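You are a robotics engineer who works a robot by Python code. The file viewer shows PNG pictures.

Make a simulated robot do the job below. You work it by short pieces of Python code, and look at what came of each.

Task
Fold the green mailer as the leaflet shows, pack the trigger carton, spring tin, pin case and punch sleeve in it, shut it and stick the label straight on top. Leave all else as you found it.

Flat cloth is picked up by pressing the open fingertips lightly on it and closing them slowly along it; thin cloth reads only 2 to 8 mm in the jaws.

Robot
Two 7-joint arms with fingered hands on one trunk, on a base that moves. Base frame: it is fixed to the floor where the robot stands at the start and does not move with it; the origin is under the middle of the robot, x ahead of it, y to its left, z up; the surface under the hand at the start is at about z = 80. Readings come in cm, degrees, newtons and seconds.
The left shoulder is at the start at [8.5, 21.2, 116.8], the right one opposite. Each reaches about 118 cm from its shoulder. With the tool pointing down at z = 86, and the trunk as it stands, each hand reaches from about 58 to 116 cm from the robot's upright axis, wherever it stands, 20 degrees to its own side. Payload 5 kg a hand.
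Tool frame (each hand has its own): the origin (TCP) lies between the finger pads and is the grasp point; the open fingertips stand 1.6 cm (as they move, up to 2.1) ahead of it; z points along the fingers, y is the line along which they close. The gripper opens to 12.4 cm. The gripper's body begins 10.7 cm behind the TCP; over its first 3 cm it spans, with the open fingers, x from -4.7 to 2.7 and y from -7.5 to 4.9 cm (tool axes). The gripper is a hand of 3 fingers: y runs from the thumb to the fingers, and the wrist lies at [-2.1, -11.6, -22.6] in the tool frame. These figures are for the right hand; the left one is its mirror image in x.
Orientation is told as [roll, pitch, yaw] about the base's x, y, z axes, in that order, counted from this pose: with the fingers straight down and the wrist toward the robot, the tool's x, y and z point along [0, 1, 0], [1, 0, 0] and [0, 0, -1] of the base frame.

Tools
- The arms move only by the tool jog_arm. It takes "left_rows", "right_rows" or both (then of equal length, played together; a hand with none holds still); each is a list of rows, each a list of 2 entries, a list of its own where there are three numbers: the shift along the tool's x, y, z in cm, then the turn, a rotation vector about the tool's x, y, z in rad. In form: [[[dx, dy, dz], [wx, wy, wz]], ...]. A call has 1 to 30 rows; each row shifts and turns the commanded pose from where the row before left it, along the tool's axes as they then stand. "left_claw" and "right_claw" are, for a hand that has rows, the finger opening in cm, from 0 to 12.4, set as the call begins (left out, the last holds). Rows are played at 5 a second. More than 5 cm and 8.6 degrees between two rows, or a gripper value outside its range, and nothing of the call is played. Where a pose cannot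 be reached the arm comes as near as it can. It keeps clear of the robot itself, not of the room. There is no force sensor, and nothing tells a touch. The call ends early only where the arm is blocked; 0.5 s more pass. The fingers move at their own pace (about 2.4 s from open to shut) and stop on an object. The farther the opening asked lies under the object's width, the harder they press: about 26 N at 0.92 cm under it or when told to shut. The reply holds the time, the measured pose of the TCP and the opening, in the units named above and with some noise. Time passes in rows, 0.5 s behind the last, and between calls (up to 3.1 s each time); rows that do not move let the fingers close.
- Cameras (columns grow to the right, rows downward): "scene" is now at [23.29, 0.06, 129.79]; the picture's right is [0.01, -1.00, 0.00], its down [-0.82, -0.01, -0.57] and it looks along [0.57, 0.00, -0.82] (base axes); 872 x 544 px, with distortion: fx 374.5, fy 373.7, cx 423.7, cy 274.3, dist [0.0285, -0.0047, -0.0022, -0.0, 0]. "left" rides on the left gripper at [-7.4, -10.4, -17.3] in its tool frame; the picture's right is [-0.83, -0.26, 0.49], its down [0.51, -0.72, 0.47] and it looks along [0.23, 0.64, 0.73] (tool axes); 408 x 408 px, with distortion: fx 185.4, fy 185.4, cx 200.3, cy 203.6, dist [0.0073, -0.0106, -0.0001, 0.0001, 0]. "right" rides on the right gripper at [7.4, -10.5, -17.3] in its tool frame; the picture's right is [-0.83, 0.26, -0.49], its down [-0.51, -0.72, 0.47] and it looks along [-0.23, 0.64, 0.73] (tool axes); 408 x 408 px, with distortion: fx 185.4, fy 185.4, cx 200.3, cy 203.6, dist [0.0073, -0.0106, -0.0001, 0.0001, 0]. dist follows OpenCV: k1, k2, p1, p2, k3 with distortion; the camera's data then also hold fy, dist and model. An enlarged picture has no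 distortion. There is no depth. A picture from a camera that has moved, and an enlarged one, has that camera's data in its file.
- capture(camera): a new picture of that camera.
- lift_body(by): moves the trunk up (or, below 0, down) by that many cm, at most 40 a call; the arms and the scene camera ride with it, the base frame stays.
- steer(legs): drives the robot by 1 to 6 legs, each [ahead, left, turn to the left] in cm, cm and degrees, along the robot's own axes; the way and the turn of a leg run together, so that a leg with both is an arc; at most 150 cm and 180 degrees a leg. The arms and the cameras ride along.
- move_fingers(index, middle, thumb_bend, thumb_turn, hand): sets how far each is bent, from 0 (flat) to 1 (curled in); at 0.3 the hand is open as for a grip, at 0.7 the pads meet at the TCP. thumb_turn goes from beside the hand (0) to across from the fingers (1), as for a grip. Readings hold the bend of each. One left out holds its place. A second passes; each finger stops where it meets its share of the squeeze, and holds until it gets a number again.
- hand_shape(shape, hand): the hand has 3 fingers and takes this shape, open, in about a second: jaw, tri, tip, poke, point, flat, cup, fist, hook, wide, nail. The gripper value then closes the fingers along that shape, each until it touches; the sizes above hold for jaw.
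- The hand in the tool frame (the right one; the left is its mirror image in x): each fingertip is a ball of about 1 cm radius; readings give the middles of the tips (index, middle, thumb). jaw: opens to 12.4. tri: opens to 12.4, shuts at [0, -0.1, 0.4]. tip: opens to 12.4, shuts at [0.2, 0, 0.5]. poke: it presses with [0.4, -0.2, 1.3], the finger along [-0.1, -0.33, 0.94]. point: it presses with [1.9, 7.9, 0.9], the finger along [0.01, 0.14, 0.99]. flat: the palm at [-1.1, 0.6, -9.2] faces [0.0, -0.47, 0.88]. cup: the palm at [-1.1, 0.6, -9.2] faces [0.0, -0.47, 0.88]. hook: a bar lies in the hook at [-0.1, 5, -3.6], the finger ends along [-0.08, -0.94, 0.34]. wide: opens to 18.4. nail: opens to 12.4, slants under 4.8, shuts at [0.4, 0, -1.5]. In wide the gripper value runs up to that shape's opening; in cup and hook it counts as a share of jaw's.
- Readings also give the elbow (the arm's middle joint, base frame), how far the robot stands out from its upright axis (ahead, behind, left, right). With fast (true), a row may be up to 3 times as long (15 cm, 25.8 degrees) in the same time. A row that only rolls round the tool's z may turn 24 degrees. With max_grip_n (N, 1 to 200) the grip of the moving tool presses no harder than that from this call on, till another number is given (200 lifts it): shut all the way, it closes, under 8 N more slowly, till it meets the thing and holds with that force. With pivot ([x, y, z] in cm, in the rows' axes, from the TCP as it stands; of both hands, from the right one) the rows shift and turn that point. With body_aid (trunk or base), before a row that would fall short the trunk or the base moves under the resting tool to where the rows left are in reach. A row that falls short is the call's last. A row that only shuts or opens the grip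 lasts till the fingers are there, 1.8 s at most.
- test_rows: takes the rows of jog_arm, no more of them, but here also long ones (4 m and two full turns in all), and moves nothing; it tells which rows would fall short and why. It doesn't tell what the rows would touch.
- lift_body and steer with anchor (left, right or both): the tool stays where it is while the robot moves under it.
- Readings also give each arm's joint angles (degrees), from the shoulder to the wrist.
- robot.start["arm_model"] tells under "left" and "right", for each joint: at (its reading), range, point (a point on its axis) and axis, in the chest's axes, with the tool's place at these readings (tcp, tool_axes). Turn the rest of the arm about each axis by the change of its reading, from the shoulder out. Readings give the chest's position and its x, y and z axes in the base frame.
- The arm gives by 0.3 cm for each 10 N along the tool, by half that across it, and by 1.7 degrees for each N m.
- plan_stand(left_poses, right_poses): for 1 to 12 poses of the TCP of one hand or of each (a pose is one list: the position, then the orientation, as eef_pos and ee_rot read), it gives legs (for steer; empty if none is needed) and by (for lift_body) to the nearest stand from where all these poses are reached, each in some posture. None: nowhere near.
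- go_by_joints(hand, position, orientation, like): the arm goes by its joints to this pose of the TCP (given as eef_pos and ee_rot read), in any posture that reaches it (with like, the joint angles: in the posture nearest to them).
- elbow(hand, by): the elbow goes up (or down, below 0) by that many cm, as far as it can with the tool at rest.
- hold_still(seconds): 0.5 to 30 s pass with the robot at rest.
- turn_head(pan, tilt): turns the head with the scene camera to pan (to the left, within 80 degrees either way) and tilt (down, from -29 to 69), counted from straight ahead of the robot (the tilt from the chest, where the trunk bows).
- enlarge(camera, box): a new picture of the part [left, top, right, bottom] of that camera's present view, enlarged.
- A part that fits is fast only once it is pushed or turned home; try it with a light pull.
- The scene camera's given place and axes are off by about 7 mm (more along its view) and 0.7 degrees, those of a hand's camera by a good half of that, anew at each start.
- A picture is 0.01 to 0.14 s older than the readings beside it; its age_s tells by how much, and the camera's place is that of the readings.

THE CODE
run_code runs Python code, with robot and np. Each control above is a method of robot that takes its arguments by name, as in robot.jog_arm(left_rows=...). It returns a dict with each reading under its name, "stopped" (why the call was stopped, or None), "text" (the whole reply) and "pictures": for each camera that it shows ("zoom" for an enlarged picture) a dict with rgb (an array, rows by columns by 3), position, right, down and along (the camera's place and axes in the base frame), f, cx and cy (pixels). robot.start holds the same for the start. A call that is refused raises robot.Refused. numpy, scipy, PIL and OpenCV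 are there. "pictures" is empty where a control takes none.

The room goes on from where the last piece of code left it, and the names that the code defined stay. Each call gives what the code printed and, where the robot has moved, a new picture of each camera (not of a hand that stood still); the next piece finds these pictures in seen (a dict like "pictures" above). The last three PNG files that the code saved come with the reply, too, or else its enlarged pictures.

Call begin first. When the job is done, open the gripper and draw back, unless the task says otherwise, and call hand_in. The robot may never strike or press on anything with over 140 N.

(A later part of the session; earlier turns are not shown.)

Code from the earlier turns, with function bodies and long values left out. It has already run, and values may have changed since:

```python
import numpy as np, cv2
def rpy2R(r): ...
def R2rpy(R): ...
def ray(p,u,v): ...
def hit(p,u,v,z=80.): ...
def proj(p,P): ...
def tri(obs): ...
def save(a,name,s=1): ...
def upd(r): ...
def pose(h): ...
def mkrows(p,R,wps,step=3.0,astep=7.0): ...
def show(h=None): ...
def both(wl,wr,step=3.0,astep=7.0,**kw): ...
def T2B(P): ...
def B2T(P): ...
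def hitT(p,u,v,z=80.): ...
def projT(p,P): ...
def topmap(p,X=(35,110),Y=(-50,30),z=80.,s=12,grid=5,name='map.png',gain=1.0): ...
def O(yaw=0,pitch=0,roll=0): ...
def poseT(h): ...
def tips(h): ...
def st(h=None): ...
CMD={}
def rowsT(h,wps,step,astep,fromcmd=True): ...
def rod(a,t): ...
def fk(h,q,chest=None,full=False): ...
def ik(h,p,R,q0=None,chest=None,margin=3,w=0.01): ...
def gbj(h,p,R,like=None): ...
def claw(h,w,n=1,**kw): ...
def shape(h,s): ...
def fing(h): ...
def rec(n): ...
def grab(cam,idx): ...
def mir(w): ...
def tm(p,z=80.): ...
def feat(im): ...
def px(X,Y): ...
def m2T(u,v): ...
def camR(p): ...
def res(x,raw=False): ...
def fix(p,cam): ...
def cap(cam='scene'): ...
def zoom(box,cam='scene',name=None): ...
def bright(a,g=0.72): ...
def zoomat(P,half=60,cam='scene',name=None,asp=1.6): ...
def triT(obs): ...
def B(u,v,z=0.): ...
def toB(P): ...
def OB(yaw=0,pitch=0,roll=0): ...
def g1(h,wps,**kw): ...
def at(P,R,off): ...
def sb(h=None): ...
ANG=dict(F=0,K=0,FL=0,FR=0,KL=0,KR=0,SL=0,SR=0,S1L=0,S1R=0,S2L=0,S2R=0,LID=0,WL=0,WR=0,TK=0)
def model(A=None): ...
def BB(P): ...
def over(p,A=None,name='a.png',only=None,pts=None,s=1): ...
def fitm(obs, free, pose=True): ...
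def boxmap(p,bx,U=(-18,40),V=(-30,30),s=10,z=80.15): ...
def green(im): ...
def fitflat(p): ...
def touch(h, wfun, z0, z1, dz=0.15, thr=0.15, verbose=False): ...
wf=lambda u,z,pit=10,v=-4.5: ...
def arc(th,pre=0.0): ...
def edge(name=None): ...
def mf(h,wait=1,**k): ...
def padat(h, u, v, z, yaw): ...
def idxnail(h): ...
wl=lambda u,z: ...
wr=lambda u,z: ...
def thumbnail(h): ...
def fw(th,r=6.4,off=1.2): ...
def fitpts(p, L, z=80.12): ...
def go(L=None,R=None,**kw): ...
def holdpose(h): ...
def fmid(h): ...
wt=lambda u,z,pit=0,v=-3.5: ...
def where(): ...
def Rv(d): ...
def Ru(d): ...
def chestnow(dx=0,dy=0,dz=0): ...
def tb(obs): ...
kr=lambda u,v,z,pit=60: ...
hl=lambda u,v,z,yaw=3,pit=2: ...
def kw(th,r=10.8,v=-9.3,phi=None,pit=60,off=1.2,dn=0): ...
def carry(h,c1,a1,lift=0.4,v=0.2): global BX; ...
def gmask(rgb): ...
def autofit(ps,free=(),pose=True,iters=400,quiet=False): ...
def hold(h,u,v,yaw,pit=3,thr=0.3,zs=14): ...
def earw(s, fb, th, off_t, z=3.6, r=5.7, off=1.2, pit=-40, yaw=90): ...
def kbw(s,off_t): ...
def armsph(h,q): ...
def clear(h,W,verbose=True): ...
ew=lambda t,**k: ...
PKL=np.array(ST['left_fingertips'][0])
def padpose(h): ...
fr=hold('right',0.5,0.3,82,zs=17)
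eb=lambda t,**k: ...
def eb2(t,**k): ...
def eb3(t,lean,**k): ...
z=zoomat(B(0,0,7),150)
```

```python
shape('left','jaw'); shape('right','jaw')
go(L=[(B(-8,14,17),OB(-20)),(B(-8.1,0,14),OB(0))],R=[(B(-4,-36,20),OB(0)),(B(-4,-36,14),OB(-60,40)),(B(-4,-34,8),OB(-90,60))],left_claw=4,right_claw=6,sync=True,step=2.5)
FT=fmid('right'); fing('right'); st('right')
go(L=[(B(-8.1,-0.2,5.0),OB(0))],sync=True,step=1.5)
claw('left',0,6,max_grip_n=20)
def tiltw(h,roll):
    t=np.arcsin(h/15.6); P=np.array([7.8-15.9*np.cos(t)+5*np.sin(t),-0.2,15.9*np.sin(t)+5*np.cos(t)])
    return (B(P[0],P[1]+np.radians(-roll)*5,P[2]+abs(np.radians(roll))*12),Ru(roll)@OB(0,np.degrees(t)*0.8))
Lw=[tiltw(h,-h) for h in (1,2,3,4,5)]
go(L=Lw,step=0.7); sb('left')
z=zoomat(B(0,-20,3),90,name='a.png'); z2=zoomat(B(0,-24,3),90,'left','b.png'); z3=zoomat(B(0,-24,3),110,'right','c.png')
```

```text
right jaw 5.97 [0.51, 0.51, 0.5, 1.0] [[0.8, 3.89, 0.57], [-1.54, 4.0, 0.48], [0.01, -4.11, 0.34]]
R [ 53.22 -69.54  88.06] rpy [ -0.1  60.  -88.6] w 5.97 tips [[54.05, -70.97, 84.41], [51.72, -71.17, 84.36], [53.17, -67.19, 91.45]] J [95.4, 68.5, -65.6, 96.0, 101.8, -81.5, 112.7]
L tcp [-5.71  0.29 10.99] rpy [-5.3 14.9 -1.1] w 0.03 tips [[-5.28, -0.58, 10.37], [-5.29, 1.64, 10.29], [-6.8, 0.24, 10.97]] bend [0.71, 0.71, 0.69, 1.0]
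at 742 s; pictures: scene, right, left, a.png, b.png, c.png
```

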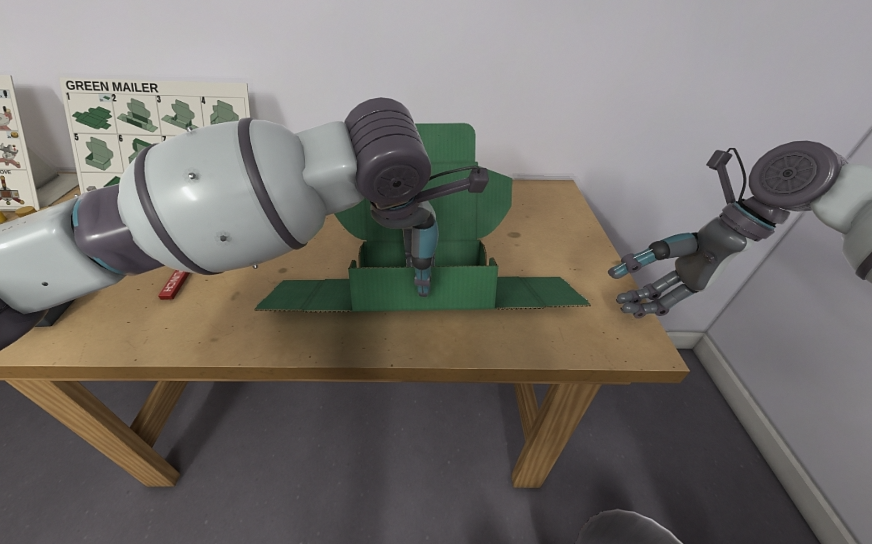

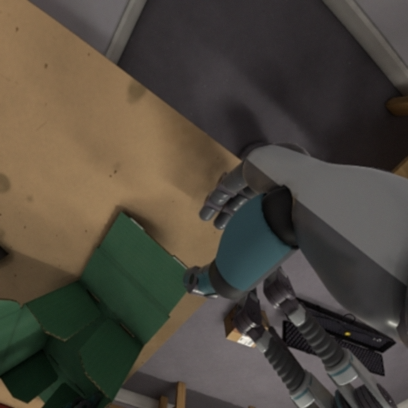

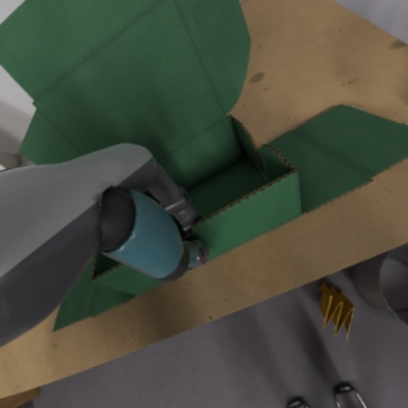

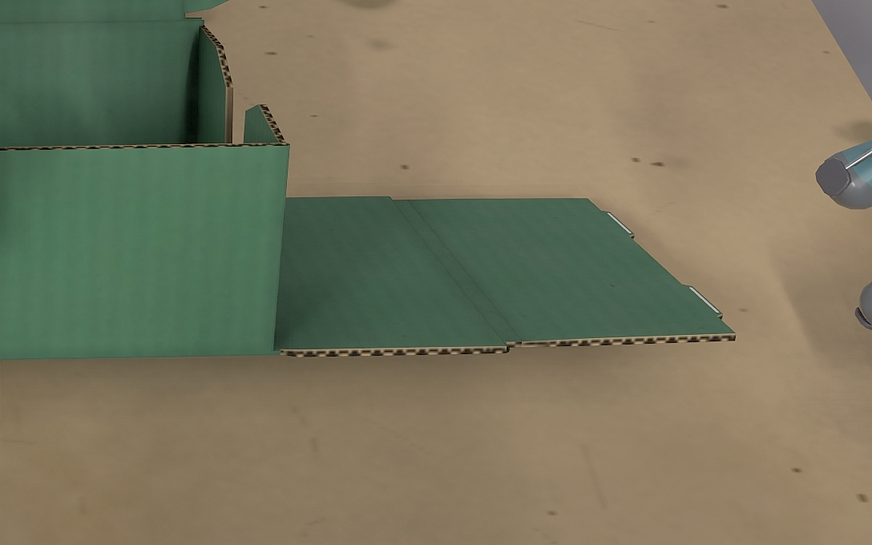

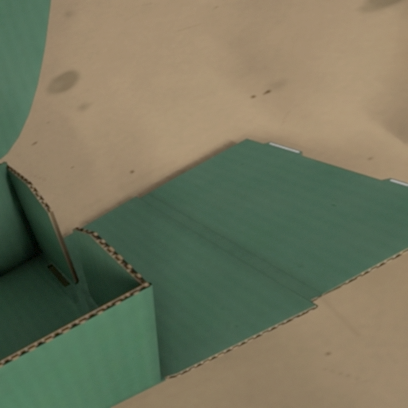

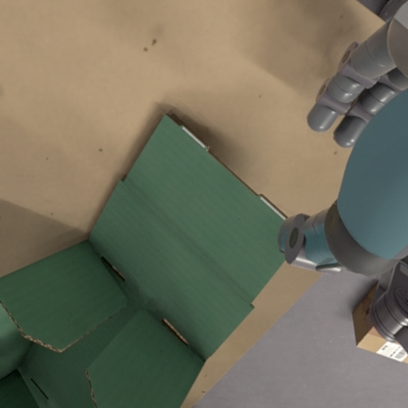

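```python
a=tb([(z,589,199),(z2,247,139),(z3,166,114)]); b=tb([(z,508,346),(z2,317,304),(z3,253,306)]); c=tb([(z,721,316),(z3,287,218)])
cr=fix(seen['right'],'right'); print('floor box',hitT(cr,226,335,0),hitT(cr,258,345,0),hitT(cr,238,305,10))
cl=fix(seen['left'],'left'); print('yellow',hitT(cl,337,310,3),'feet',hitT(cl,297,402,3),hitT(cl,343,388,3))
```

```text
[  6.44 -28.1    1.02] [0.02, 0.08, 0.06]
[ -7.24 -19.9    6.72] [0.07, 0.05, 0.04]
[ -5.1  -28.3    5.86] [0.03, 0.03]
floor box [-56.84  44.87   0.  ] [-89.93  39.57   0.  ] [-32.     1.96  10.  ]
yellow [ 18.87 -58.91   3.  ] feet [ -6.46 -26.     3.  ] [ -6.45 -45.41   3.  ]
at 742 s; pictures: none, as the robot has not moved
```

```python
kr=lambda u,v,z,pit=60:at(B(u,v,z),OB(-90,pit),FT)
go(R=[kr(-3.3,-31,2.0,64)],sync=True,step=2); go(R=[kr(-3.3,-24.3,1.75,64)],sync=True,step=1); sb('right')
go(L=Lw[::-1][1:]+[(B(-8.1,-0.2,5.0),OB(0))],step=0.7)
claw('left',4,5,max_grip_n=200)
go(L=[(B(-8.1,0,14),OB(0)),(B(-4,11,21),OB(-80))],step=2)
padpose('left')
z=zoomat(B(0,-6,5),150); over(z,name='a.png')
```

```text
R tcp [ -3.06 -23.04   5.57] rpy [ -0.1  63.8 -89.8] w 5.98 tips [[-2.26, -24.24, 1.83], [-4.72, -24.38, 1.88], [-3.06, -20.92, 9.11]] bend [0.51, 0.51, 0.5, 1.0]
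left fingers 16.21 [0.17, 0.12, 0.23, 0.97] [[-1.12, 9.21, -0.7], [1.49, 10.9, -0.56], [-0.08, -8.49, -0.34]]
at 761 s; pictures: scene, right, left, a.png
```

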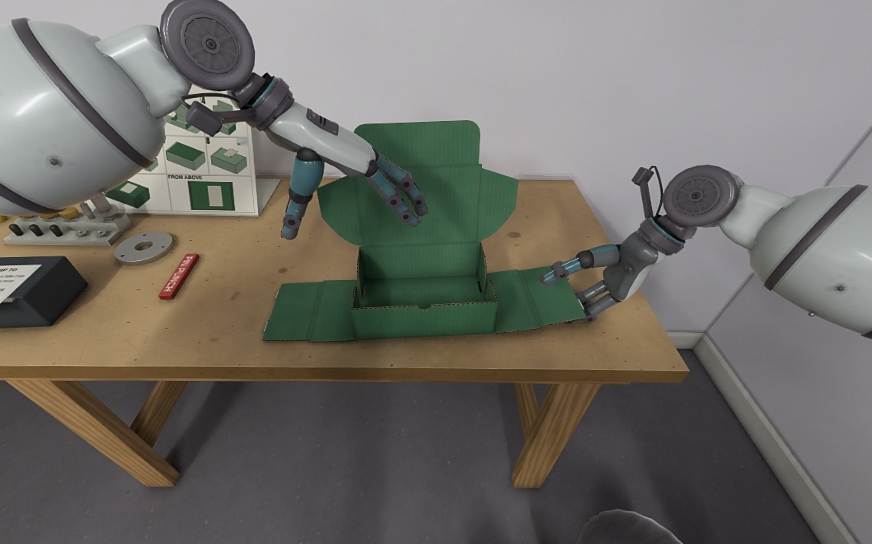

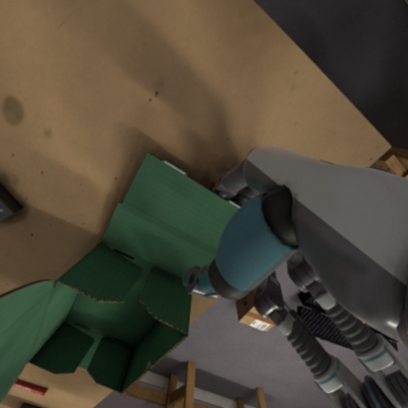

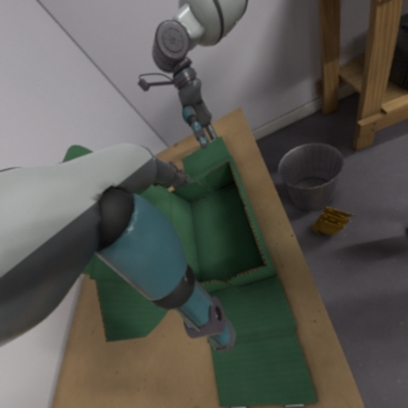

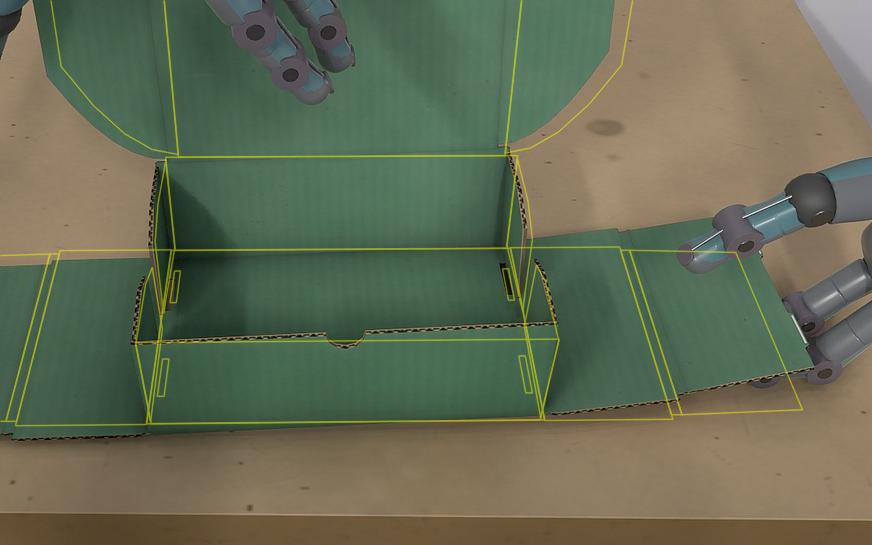

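```python
fl=hold('left',0.3,1.2,-80,zs=17,thr=0.33); sb('left')
ANG.update(SR=10,S1R=2,S2R=2)
z=zoomat(B(0,-6,5),150); autofit(z,['K','SR'])
def sidew(s,th,r,pit,u=-1.5,off=1.2,FT=None):
    t=np.radians(th); P=B(u,s*(12.15+r*np.cos(t)+off*np.sin(t)),0.1+r*np.sin(t)-off*np.cos(t))
    return at(P,OB(s*90,pit),FT)
W=[sidew(-1,th,r,pit,u=u,FT=FT) for th,r,pit,u in [(18,12.3,64,-3.2),(26,12.2,62,-3),(35,12.1,60,-2.7),(45,12,57,-2.4),(55,12,53,-2.1),(65,12,49,-2),(75,12,45,-2)]]
clear('right',W); go(R=W,test=True)
go(R=W,step=0.9,astep=3); sb('right')
z=zoomat(B(0,-12,7),110); over(z,{'SR':70,'S1R':10,'S2R':10},name='a.png')
```

```text
err left [ 0.06 -0.05 -0.31] 0.4
err left [ 0.05 -0.15 -0.28] 0.5
err left [ 0.17 -0.05 -0.29] 0.4
err left [ 0.11 -0.05 -0.38] 0.4
err left [ 0.19  0.   -0.53] 0.4
err left [ 0.06  0.07 -0.45] 0.8
err left [ 0.07  0.02 -0.63] 1.4
hold 0.15 0.32
L tcp [-1.7  11.07  0.68] rpy [  0.3   1.7 -79.6] w 16.54 tips [[-1.18, 1.43, 1.33], [1.62, 0.47, 0.95], [-3.31, 19.39, 1.27]] bend [0.17, 0.12, 0.26, 0.97]
c [ 55.5 -35.1] a 3.11 {'K': 82.4, 'SR': 12.1}
right {} [110.  49. -72. 104.  90. -94. 141.]
every row is in reach
right fingertips at the last pose, as now bent (base frame): [[71.4, -25.7, 91.3], [69.2, -26.7, 91.3], [68.2, -21.1, 97.1]]
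R tcp [ -1.56 -13.94  14.48] rpy [ -0.1  45.  -90.3] w 6.01 tips [[-0.68, -16.44, 11.33], [-3.22, -16.42, 11.31], [-1.54, -10.8, 17.15]] bend [0.5, 0.51, 0.5, 1.0]
at 775 s; pictures: scene, right, left, a.png
```

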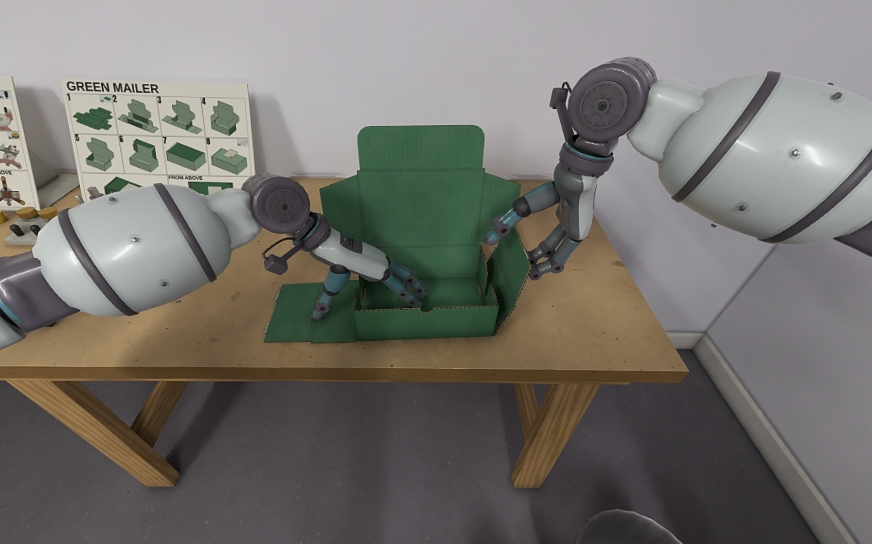

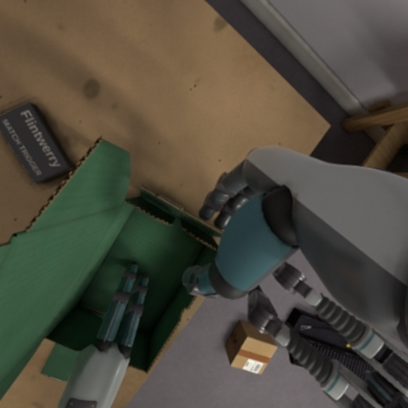

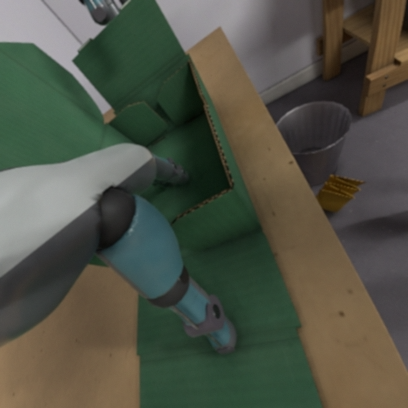

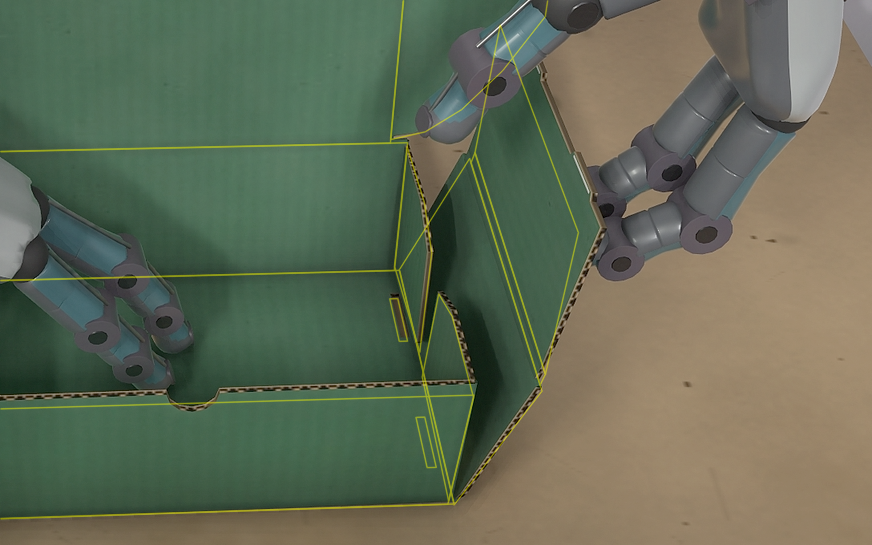

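```python
W=[sidew(-1,th,r,pit,u=-2,FT=FT) for th,r,pit in [(82,12,42),(88,12,40),(94,12,38)]]
go(R=W,step=0.6,astep=3); sb('right')
zz=zoomat(B(0,-12,7),110); over(zz,{'SR':90,'S1R':8,'S2R':8},name='a.png')
W=[sidew(-1,th,r,pit,u=-2,FT=FT) for th,r,pit in [(80,12,44),(65,12,50),(50,12,56),(40,12.5,60),(38,20,60)]]
go(R=W,step=1.2,astep=4)
go(R=[(B(-3,-32,24),OB(-45,30)),(B(-3,-34,24),OB(45,0)),(B(-1,-32,20),OB(90,-40))],step=2.5)
ANG.update(SR=50,S1R=0,S2R=0)
z=zoomat(B(0,-6,7),150); autofit(z,['K','SR','S1R']); over(z,name='b.png')
```

```text
R tcp [-1.7  -9.86 15.  ] rpy [  0.1  38.2 -90.1] w 6.02 tips [[-0.8, -12.71, 12.17], [-3.34, -12.69, 12.14], [-1.68, -6.42, 17.27]] bend [0.5, 0.5, 0.5, 1.0]
c [ 55.64 -35.13] a 3.51 {'K': 82.5, 'SR': 53.6, 'S1R': 1.8}
at 788 s; pictures: scene, right, left, a.png, b.png
```

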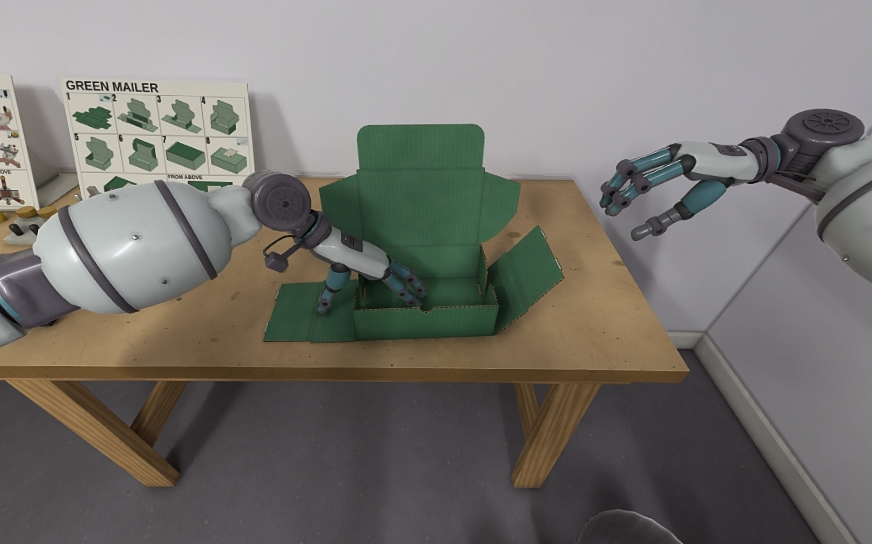

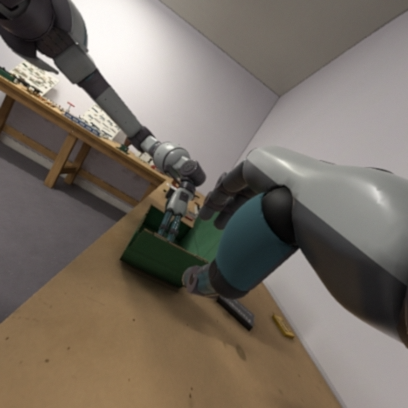

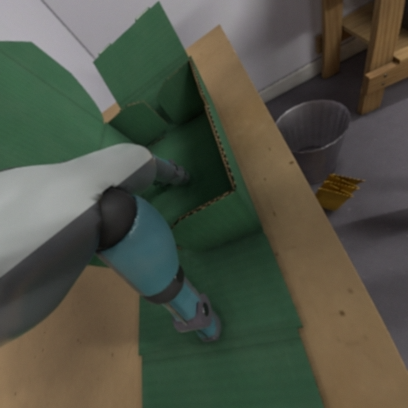

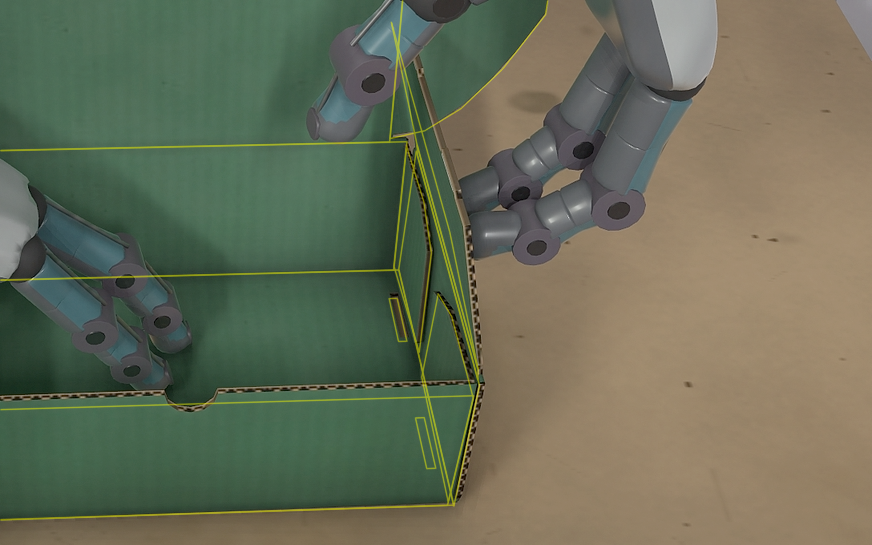

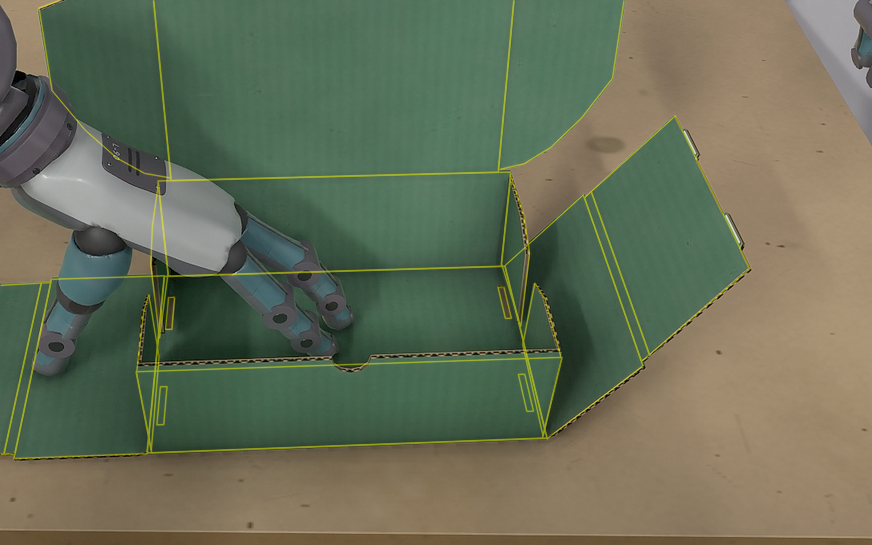

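```python
def FTw(h,w): return np.array([(-0.35 if h=='right' else 0.35),w/2+1.02,0.5])
def rollw(s,psi,p,w,d=6.6,off=1.25,u=0.0,dv=0,dz=0):
    h='left' if s>0 else 'right'; t=np.radians(psi)
    vin=d*np.sin(t)-off*np.cos(t); z=8.1+d*np.cos(t)+off*np.sin(t)
    return at(B(u,s*(11.95-vin-dv),z+dz),OB(-s*90,-p),FTw(h,w))
def raisew(s,th,p,w,r=14.3,u=0.):
    h='left' if s>0 else 'right'; t=np.radians(th)
    return at(B(u,s*(12.15+r*np.cos(t)+1.2*np.sin(t)),0.1+r*np.sin(t)-1.2*np.cos(t)),OB(-s*90,-p),FTw(h,w))
p0,R0_=raisew(-1,45,40,7.7)
W0=[(p0+B(0,-5,0)-B(0,0,0)+[0,0,2],R0_),(p0,R0_)]
W=[raisew(-1,t,40,7.7) for t in (52,60,68,76,84)]+[rollw(-1,a,p,7.7) for a,p in [(5,40),(20,40),(35,40),(50,39),(62,38)]]
clear('right',W0+W)
go(R=W0,sync=True,step=2,right_claw=7.7)
go(R=W,step=0.8,sync=True); sb('right')
z=zoomat(B(0,-10,8),80); over(z,{'SR':90,'S1R':36,'S2R':26},name='a.png',only=['SR','S1R','S2R','F','K','slot'])
z2=zoomat(B(0,-10,8),70,'left'); save(bright(z2['rgb']),'b.png',1.3)
```

```text
right {} [ 85.  47. -55.  87. 137. -65. -77.]
R tcp [ -0.42 -10.75   9.77] rpy [  0.2 -38.2  90. ] w 7.54 tips [[-1.24, -6.62, 12.28], [1.08, -6.76, 12.29], [-0.39, -14.38, 6.5]] bend [0.45, 0.46, 0.46, 1.0]
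at 797 s; pictures: scene, right, a.png, b.png
```

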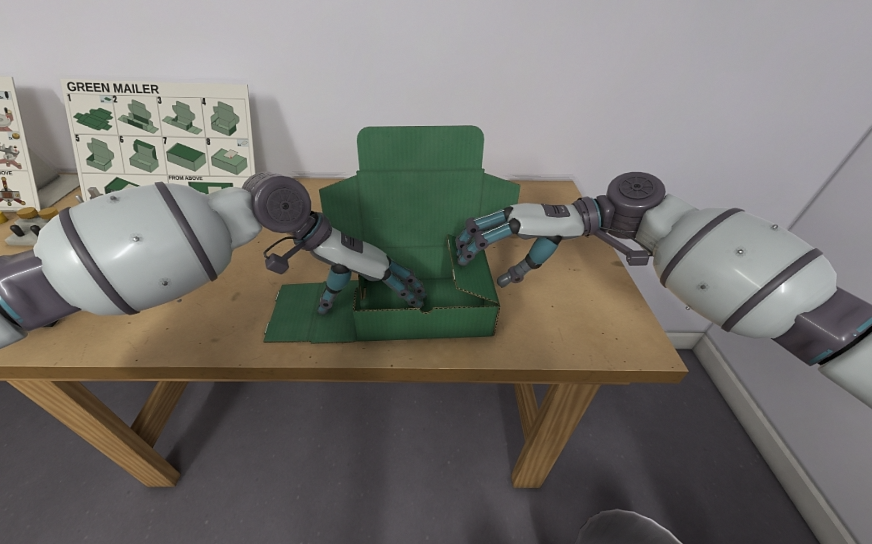

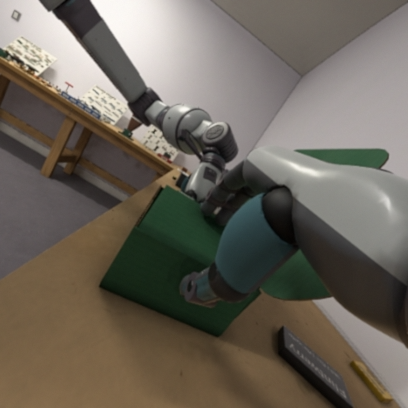

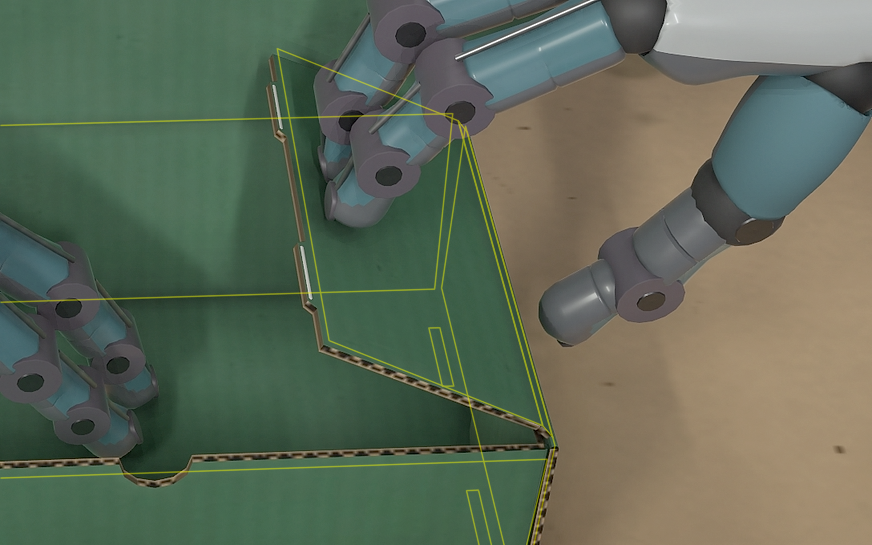

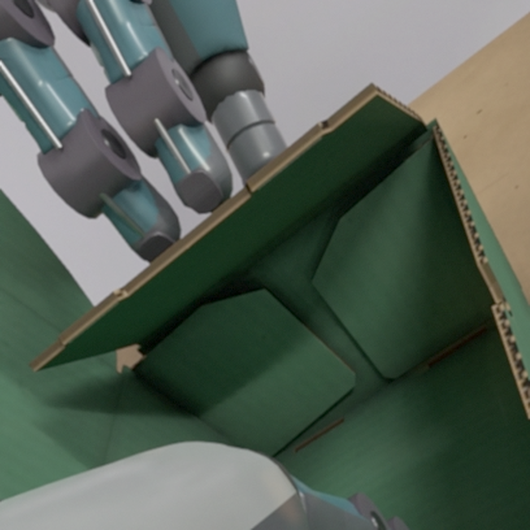

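```python
ANG['F']=90
def rollstep(s,psi,p,d=6.5,slack=0.25,dz=0,dv=0,n=3,off=1.25):
    h='left' if s>0 else 'right'; t=np.radians(psi); vin=d*np.sin(t)-off*np.cos(t)+dv
    L=(vin+1.45+slack)/np.cos(np.radians(p)); w=max(L-2.05,0.0)
    pw=rollw(s,psi,p,w,d=d,dz=dz,dv=dv,off=off); dist=np.linalg.norm(pw[0]-CMD[h][0])
    g1(h,[pw],step=max(dist/n,0.05),astep=4,**{h+'_claw':float(w)}); print(psi,round(w,2),end=' '); sb(h)
for a,p in [(76,36),(90,33),(102,28),(114,23),(125,18)]: rollstep(-1,a,p)
z=zoomat(B(0,-10,8),80); over(z,{'SR':90,'S1R':68,'S2R':57},name='a.png',only=['SR','S1R','S2R','F','K','slot'])
z2=zoomat(B(0,-10,6),70,'left'); save(bright(z2['rgb']),'b.png',1.3)
```

```text
err right [ 0.01  0.05 -0.34] 0.1
76 7.47 R tcp [ -0.37 -10.14   8.83] rpy [ -0.1 -36.1  90.1] w 7.42 tips [[-1.19, -6.07, 11.2], [1.13, -6.07, 11.21], [-0.4, -13.88, 5.73]] bend [0.46, 0.46, 0.47, 1.0]
90 7.73 R tcp [-0.34 -9.77  7.22] rpy [  0.  -33.1  90.1] w 7.64 tips [[-1.12, -5.37, 9.47], [1.26, -5.38, 9.46], [-0.32, -13.71, 4.27]] bend [0.45, 0.44, 0.46, 0.99]
102 7.37 R tcp [-0.47 -9.68  6.45] rpy [  0.  -28.2  89.9] w 7.29 tips [[-1.22, -5.46, 8.17], [1.19, -5.24, 8.27], [-0.43, -13.72, 3.98]] bend [0.46, 0.46, 0.47, 1.0]
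114 6.8 R tcp [-0.41 -9.8   5.47] rpy [  0.3 -23.2  89.8] w 6.79 tips [[-1.18, -5.54, 6.74], [1.22, -5.45, 6.72], [-0.42, -13.76, 3.42]] bend [0.48, 0.48, 0.49, 1.0]
125 6.09 R tcp [-0.4  -9.91  4.9 ] rpy [  0.2 -18.1  89.9] w 5.65 tips [[-1.1, -5.96, 5.68], [1.12, -6.02, 5.65], [-0.46, -13.3, 3.36]] bend [0.51, 0.51, 0.52, 1.0]
at 803 s; pictures: scene, right, a.png, b.png
```

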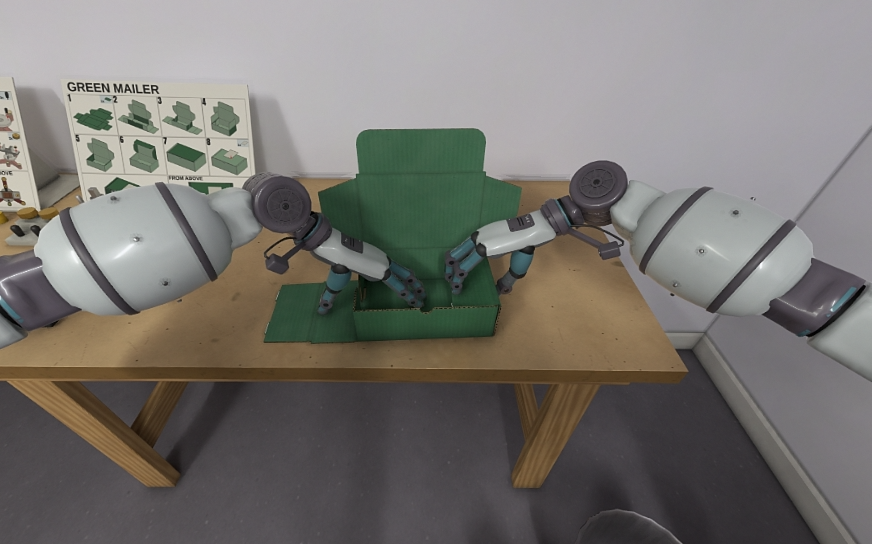

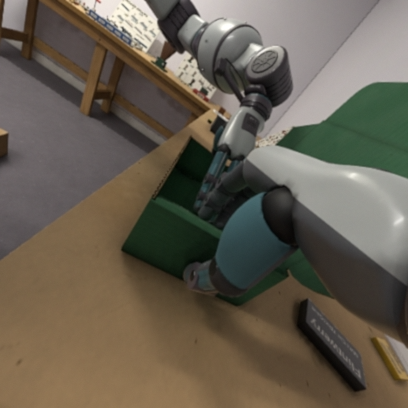

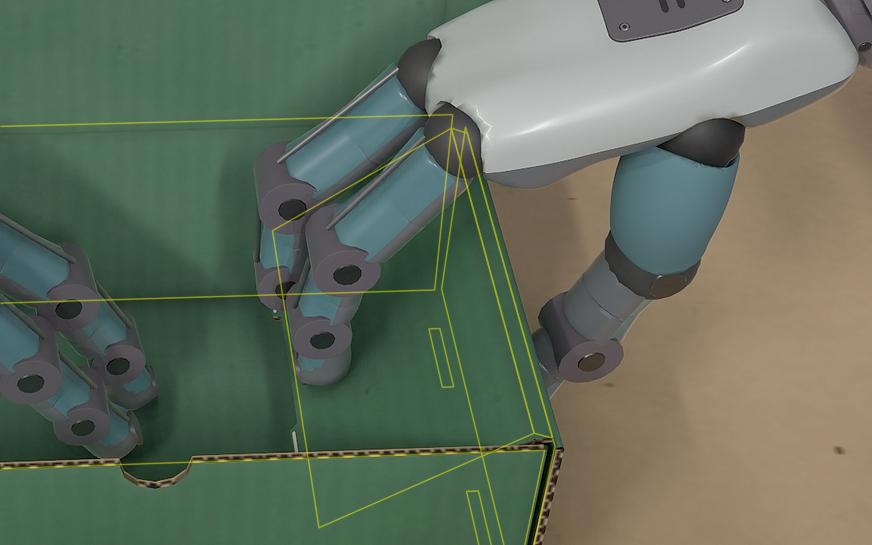

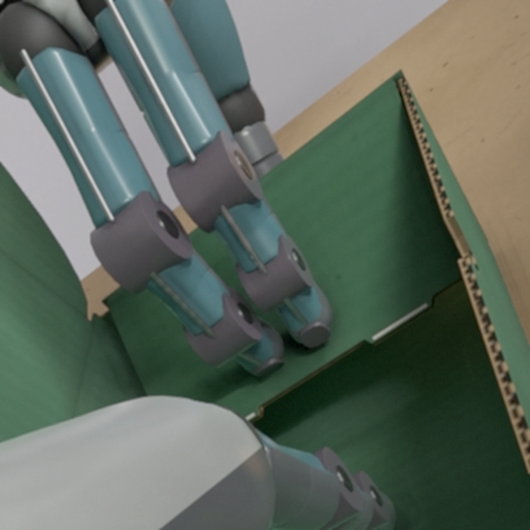

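```python
for a,p,d in [(136,13,6.4),(147,8,6.2),(156,4,6.0),(164,1,5.8)]: rollstep(-1,a,p,d=d,slack=0.2)
z=zoomat(B(0,-10,6),80); over(z,{'SR':90,'S1R':87,'S2R':77,'K':88},name='a.png',only=['SR','S1R','S2R','F','K','slot'])
z2=zoomat(B(0,-11,3),60,'left'); save(bright(z2['rgb'],0.6),'b.png',1.5)
```

```text
err right [ 0.16 -0.16 -0.35] 0.3
136 5.13 R tcp [ -0.5  -10.04   4.4 ] rpy [  0.2 -13.1  89.8] w 5.0 tips [[-1.31, -6.55, 4.8], [1.0, -6.55, 4.74], [-0.5, -13.11, 3.39]] bend [0.54, 0.54, 0.55, 1.0]
147 4.08 R tcp [ -0.39 -10.69   3.79] rpy [ 0.1 -8.  89.9] w 3.84 tips [[-1.23, -7.85, 3.76], [1.17, -7.77, 3.83], [-0.45, -13.36, 3.11]] bend [0.59, 0.58, 0.58, 1.0]
156 3.2 R tcp [ -0.44 -10.92   3.71] rpy [ 0.3 -4.1 89.9] w 3.08 tips [[-1.27, -8.45, 3.37], [1.14, -8.4, 3.45], [-0.4, -13.31, 3.2]] bend [0.61, 0.61, 0.6, 1.0]
err right [ 0.1  -0.21 -0.21] 0.4
164 2.4 R tcp [ -0.44 -11.16   3.54] rpy [ 0.3 -1.2 89.9] w 2.57 tips [[-1.29, -9.04, 3.23], [1.23, -9.12, 3.24], [-0.43, -13.12, 3.22]] bend [0.63, 0.63, 0.62, 1.0]
at 807 s; pictures: scene, right, a.png, b.png
```

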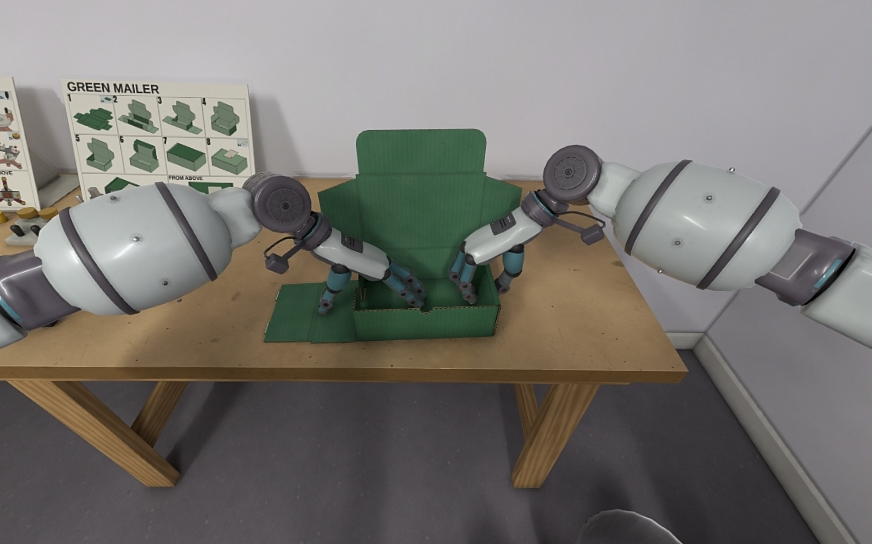

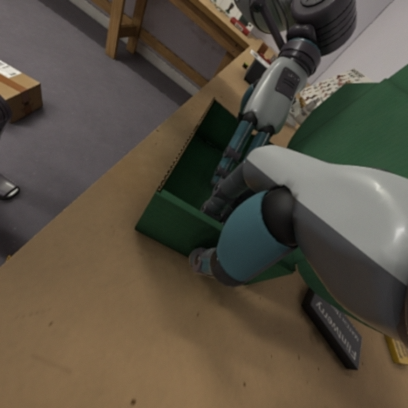

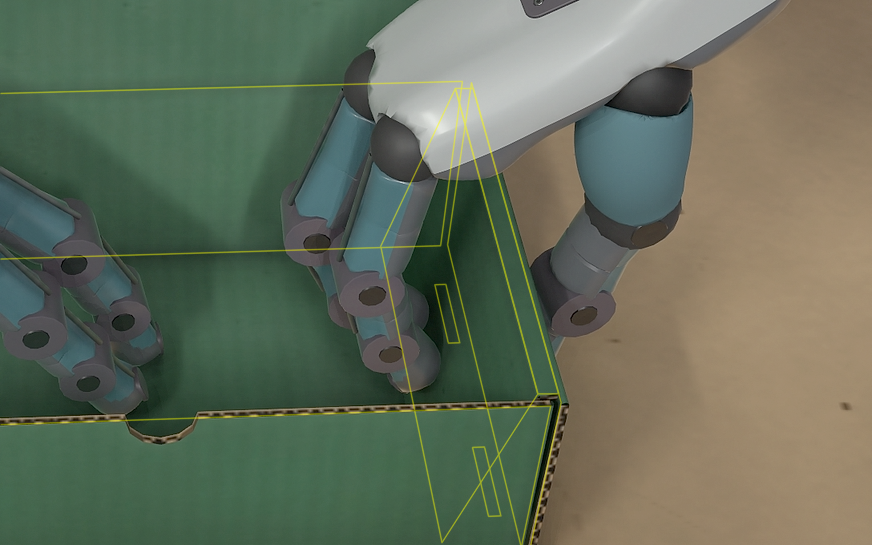

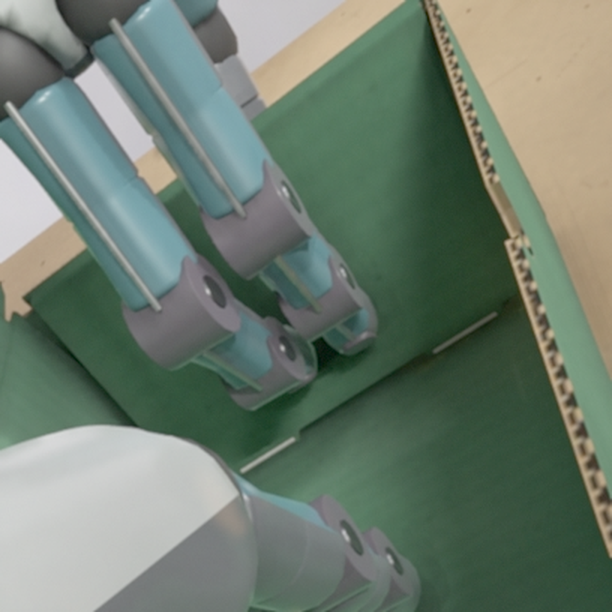

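```python
def pinchw(s,w,z=3.4,th=13.4,u=0.):
    h='left' if s>0 else 'right'
    return (B(u-0.35,s*(th-w/2-1.0),z),OB(-s*90,0))
ims=[]
for w,zz_ in [(1.8,3.5),(1.3,3.55),(0.9,3.55),(0.5,3.5)]:
    pw=pinchw(-1,w,zz_); go(R=[pw,pw,pw],step=0.15,right_claw=w); print(w,end=' '); sb('right')
    ims.append(zoomat(B(0,-11.5,1.5),45,'left')['rgb'])
save(bright(np.vstack([np.hstack(ims[:2]),np.hstack(ims[2:])]),0.55),'b.png',1.1)
```

```text
1.8 R tcp [ -0.45 -11.36   3.57] rpy [ 0.3 -0.3 90. ] w 2.3 tips [[-1.35, -9.26, 3.21], [1.22, -9.32, 3.24], [-0.45, -13.22, 3.28]] bend [0.63, 0.63, 0.64, 1.0]
1.3 R tcp [ -0.43 -11.57   3.57] rpy [ 0.3 -0.3 90. ] w 2.0 tips [[-1.22, -9.75, 3.1], [1.13, -9.7, 3.17], [-0.39, -13.17, 3.37]] bend [0.65, 0.65, 0.65, 1.0]
err right [ 0.24 -0.24  0.  ] 0.5
0.9 R tcp [ -0.57 -11.69   3.55] rpy [ 0.4 -0.2 89.9] w 1.97 tips [[-1.47, -9.99, 3.28], [1.0, -9.82, 3.3], [-0.6, -13.17, 3.38]] bend [0.67, 0.66, 0.65, 1.0]
0.5 R tcp [ -0.46 -12.09   3.55] rpy [ 0.4 -0.1 90. ] w 1.28 tips [[-1.28, -10.8, 3.11], [1.09, -10.73, 3.16], [-0.41, -13.17, 3.28]] bend [0.69, 0.68, 0.67, 1.0]
at 812 s; pictures: scene, right, b.png
```

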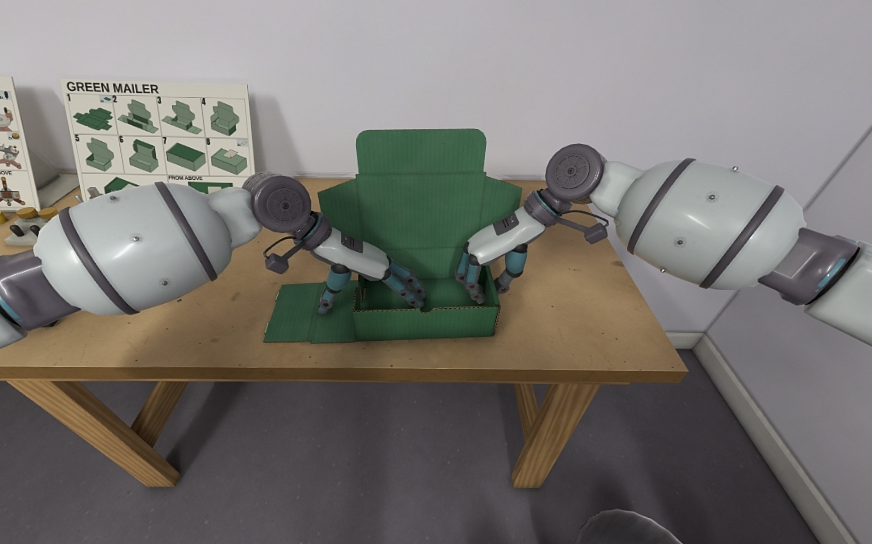

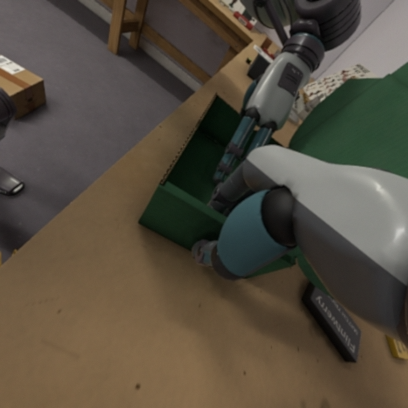

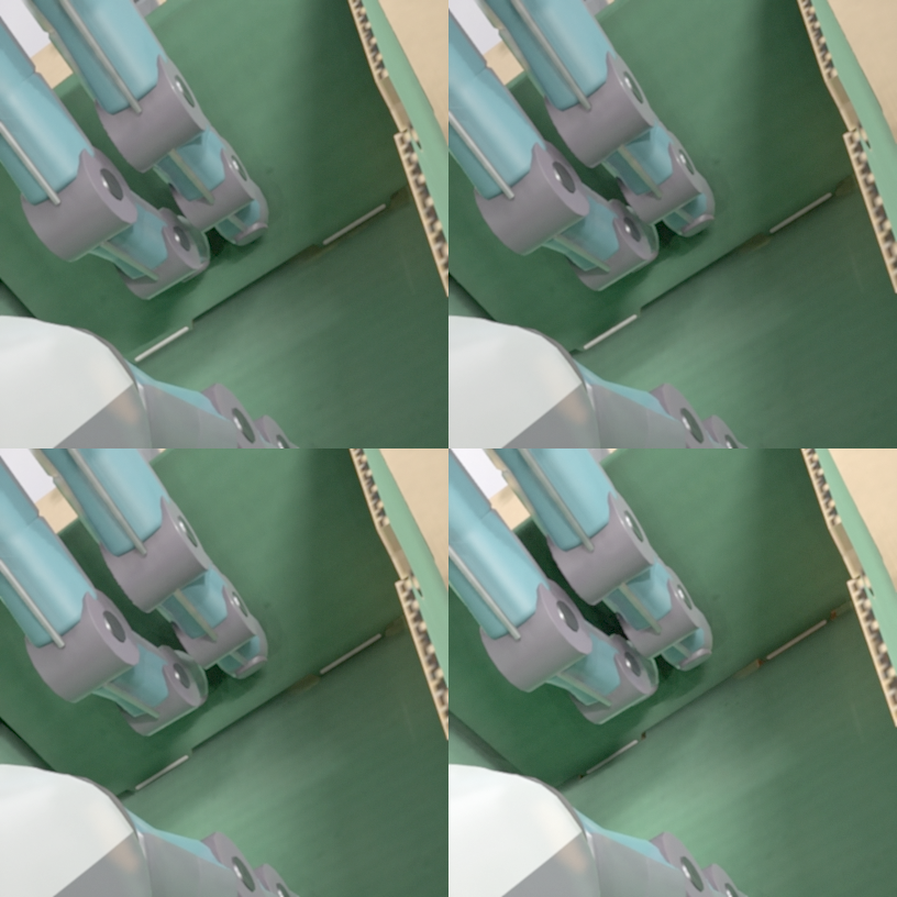

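```python
ims=[]
for w,zz_ in [(0.15,3.45),(0.15,3.3),(1.6,3.3),(2.6,3.3)]:
    pw=pinchw(-1,0.6,zz_,th=13.25); go(R=[pw,pw,pw,pw],step=0.15,right_claw=w); print(w,end=' '); sb('right')
    ims.append(zoomat(B(-2,-11.5,1),30,'left')['rgb'])
save(bright(np.vstack([np.hstack(ims[:2]),np.hstack(ims[2:])]),0.55),'b.png',1.1)
```

```text
0.15 R tcp [ -0.49 -11.9    3.54] rpy [ 0.3 -0.1 90.1] w 0.98 tips [[-1.3, -10.71, 3.13], [1.13, -10.6, 3.14], [-0.47, -13.14, 3.33]] bend [0.7, 0.69, 0.67, 1.0]
0.15 R tcp [ -0.48 -11.88   3.53] rpy [ 0.3 -0.1 90.1] w 0.98 tips [[-1.29, -10.69, 3.12], [1.14, -10.59, 3.13], [-0.46, -13.12, 3.32]] bend [0.7, 0.69, 0.67, 1.0]
1.6 R tcp [ -0.51 -12.01   3.43] rpy [ 0.3 -0.1 90. ] w 1.69 tips [[-1.37, -10.51, 3.07], [1.13, -10.41, 3.03], [-0.44, -13.55, 3.28]] bend [0.68, 0.67, 0.65, 1.0]
2.6 R tcp [ -0.52 -12.     3.43] rpy [ 0.3 -0.1 90. ] w 2.45 tips [[-1.33, -9.73, 2.89], [1.1, -9.81, 2.93], [-0.47, -14.43, 3.06]] bend [0.62, 0.62, 0.62, 1.0]
at 817 s; pictures: scene, right, b.png
```

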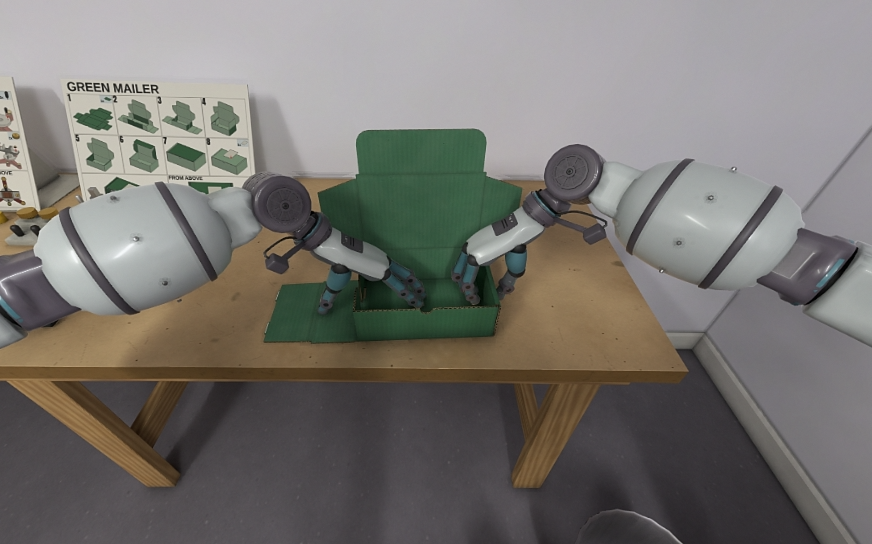

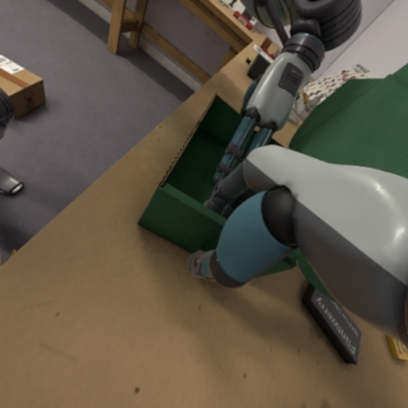

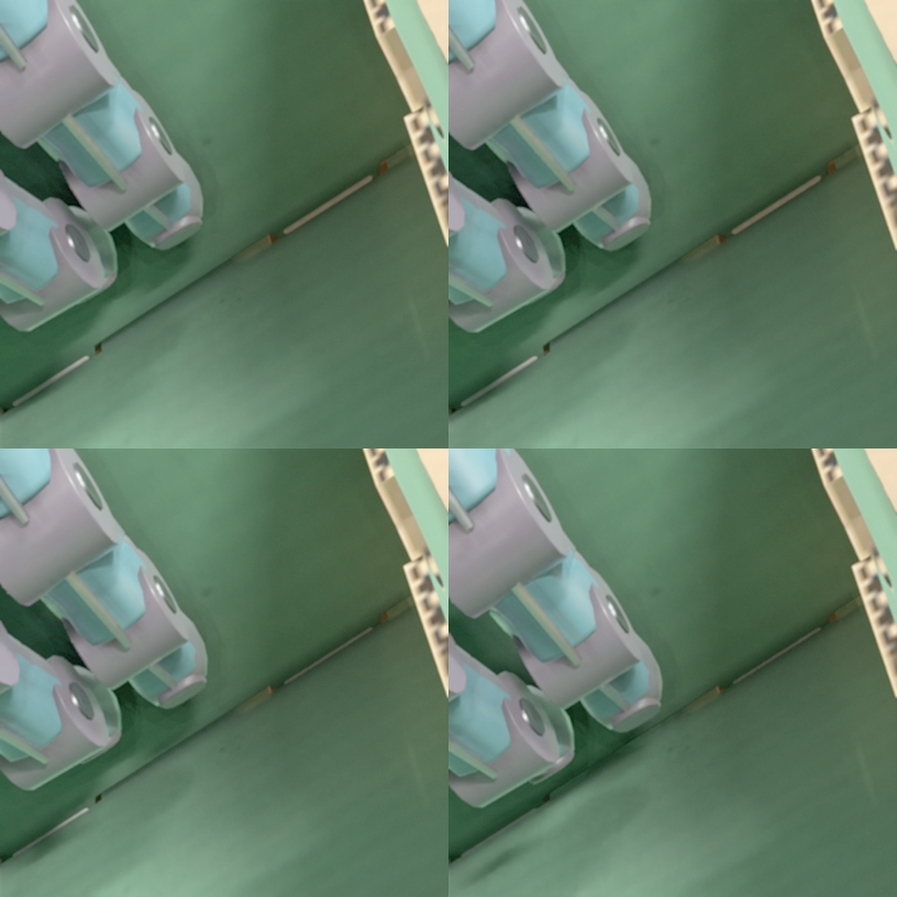

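```python
claw('right',5,4)
go(R=[(B(-0.35,-12,14),OB(90)),(B(-3,-28,20),OB(60))],step=2)
ANG.update(SR=90,S1R=90,S2R=90,K=89)
z=zoomat(B(0,-10,4),55,name='a.png'); z2=zoomat(B(0,-11,4),55,'left'); save(bright(z2['rgb'],0.6),'b.png',1.5)
```

```text
at 822 s; pictures: scene, right, a.png, b.png
```

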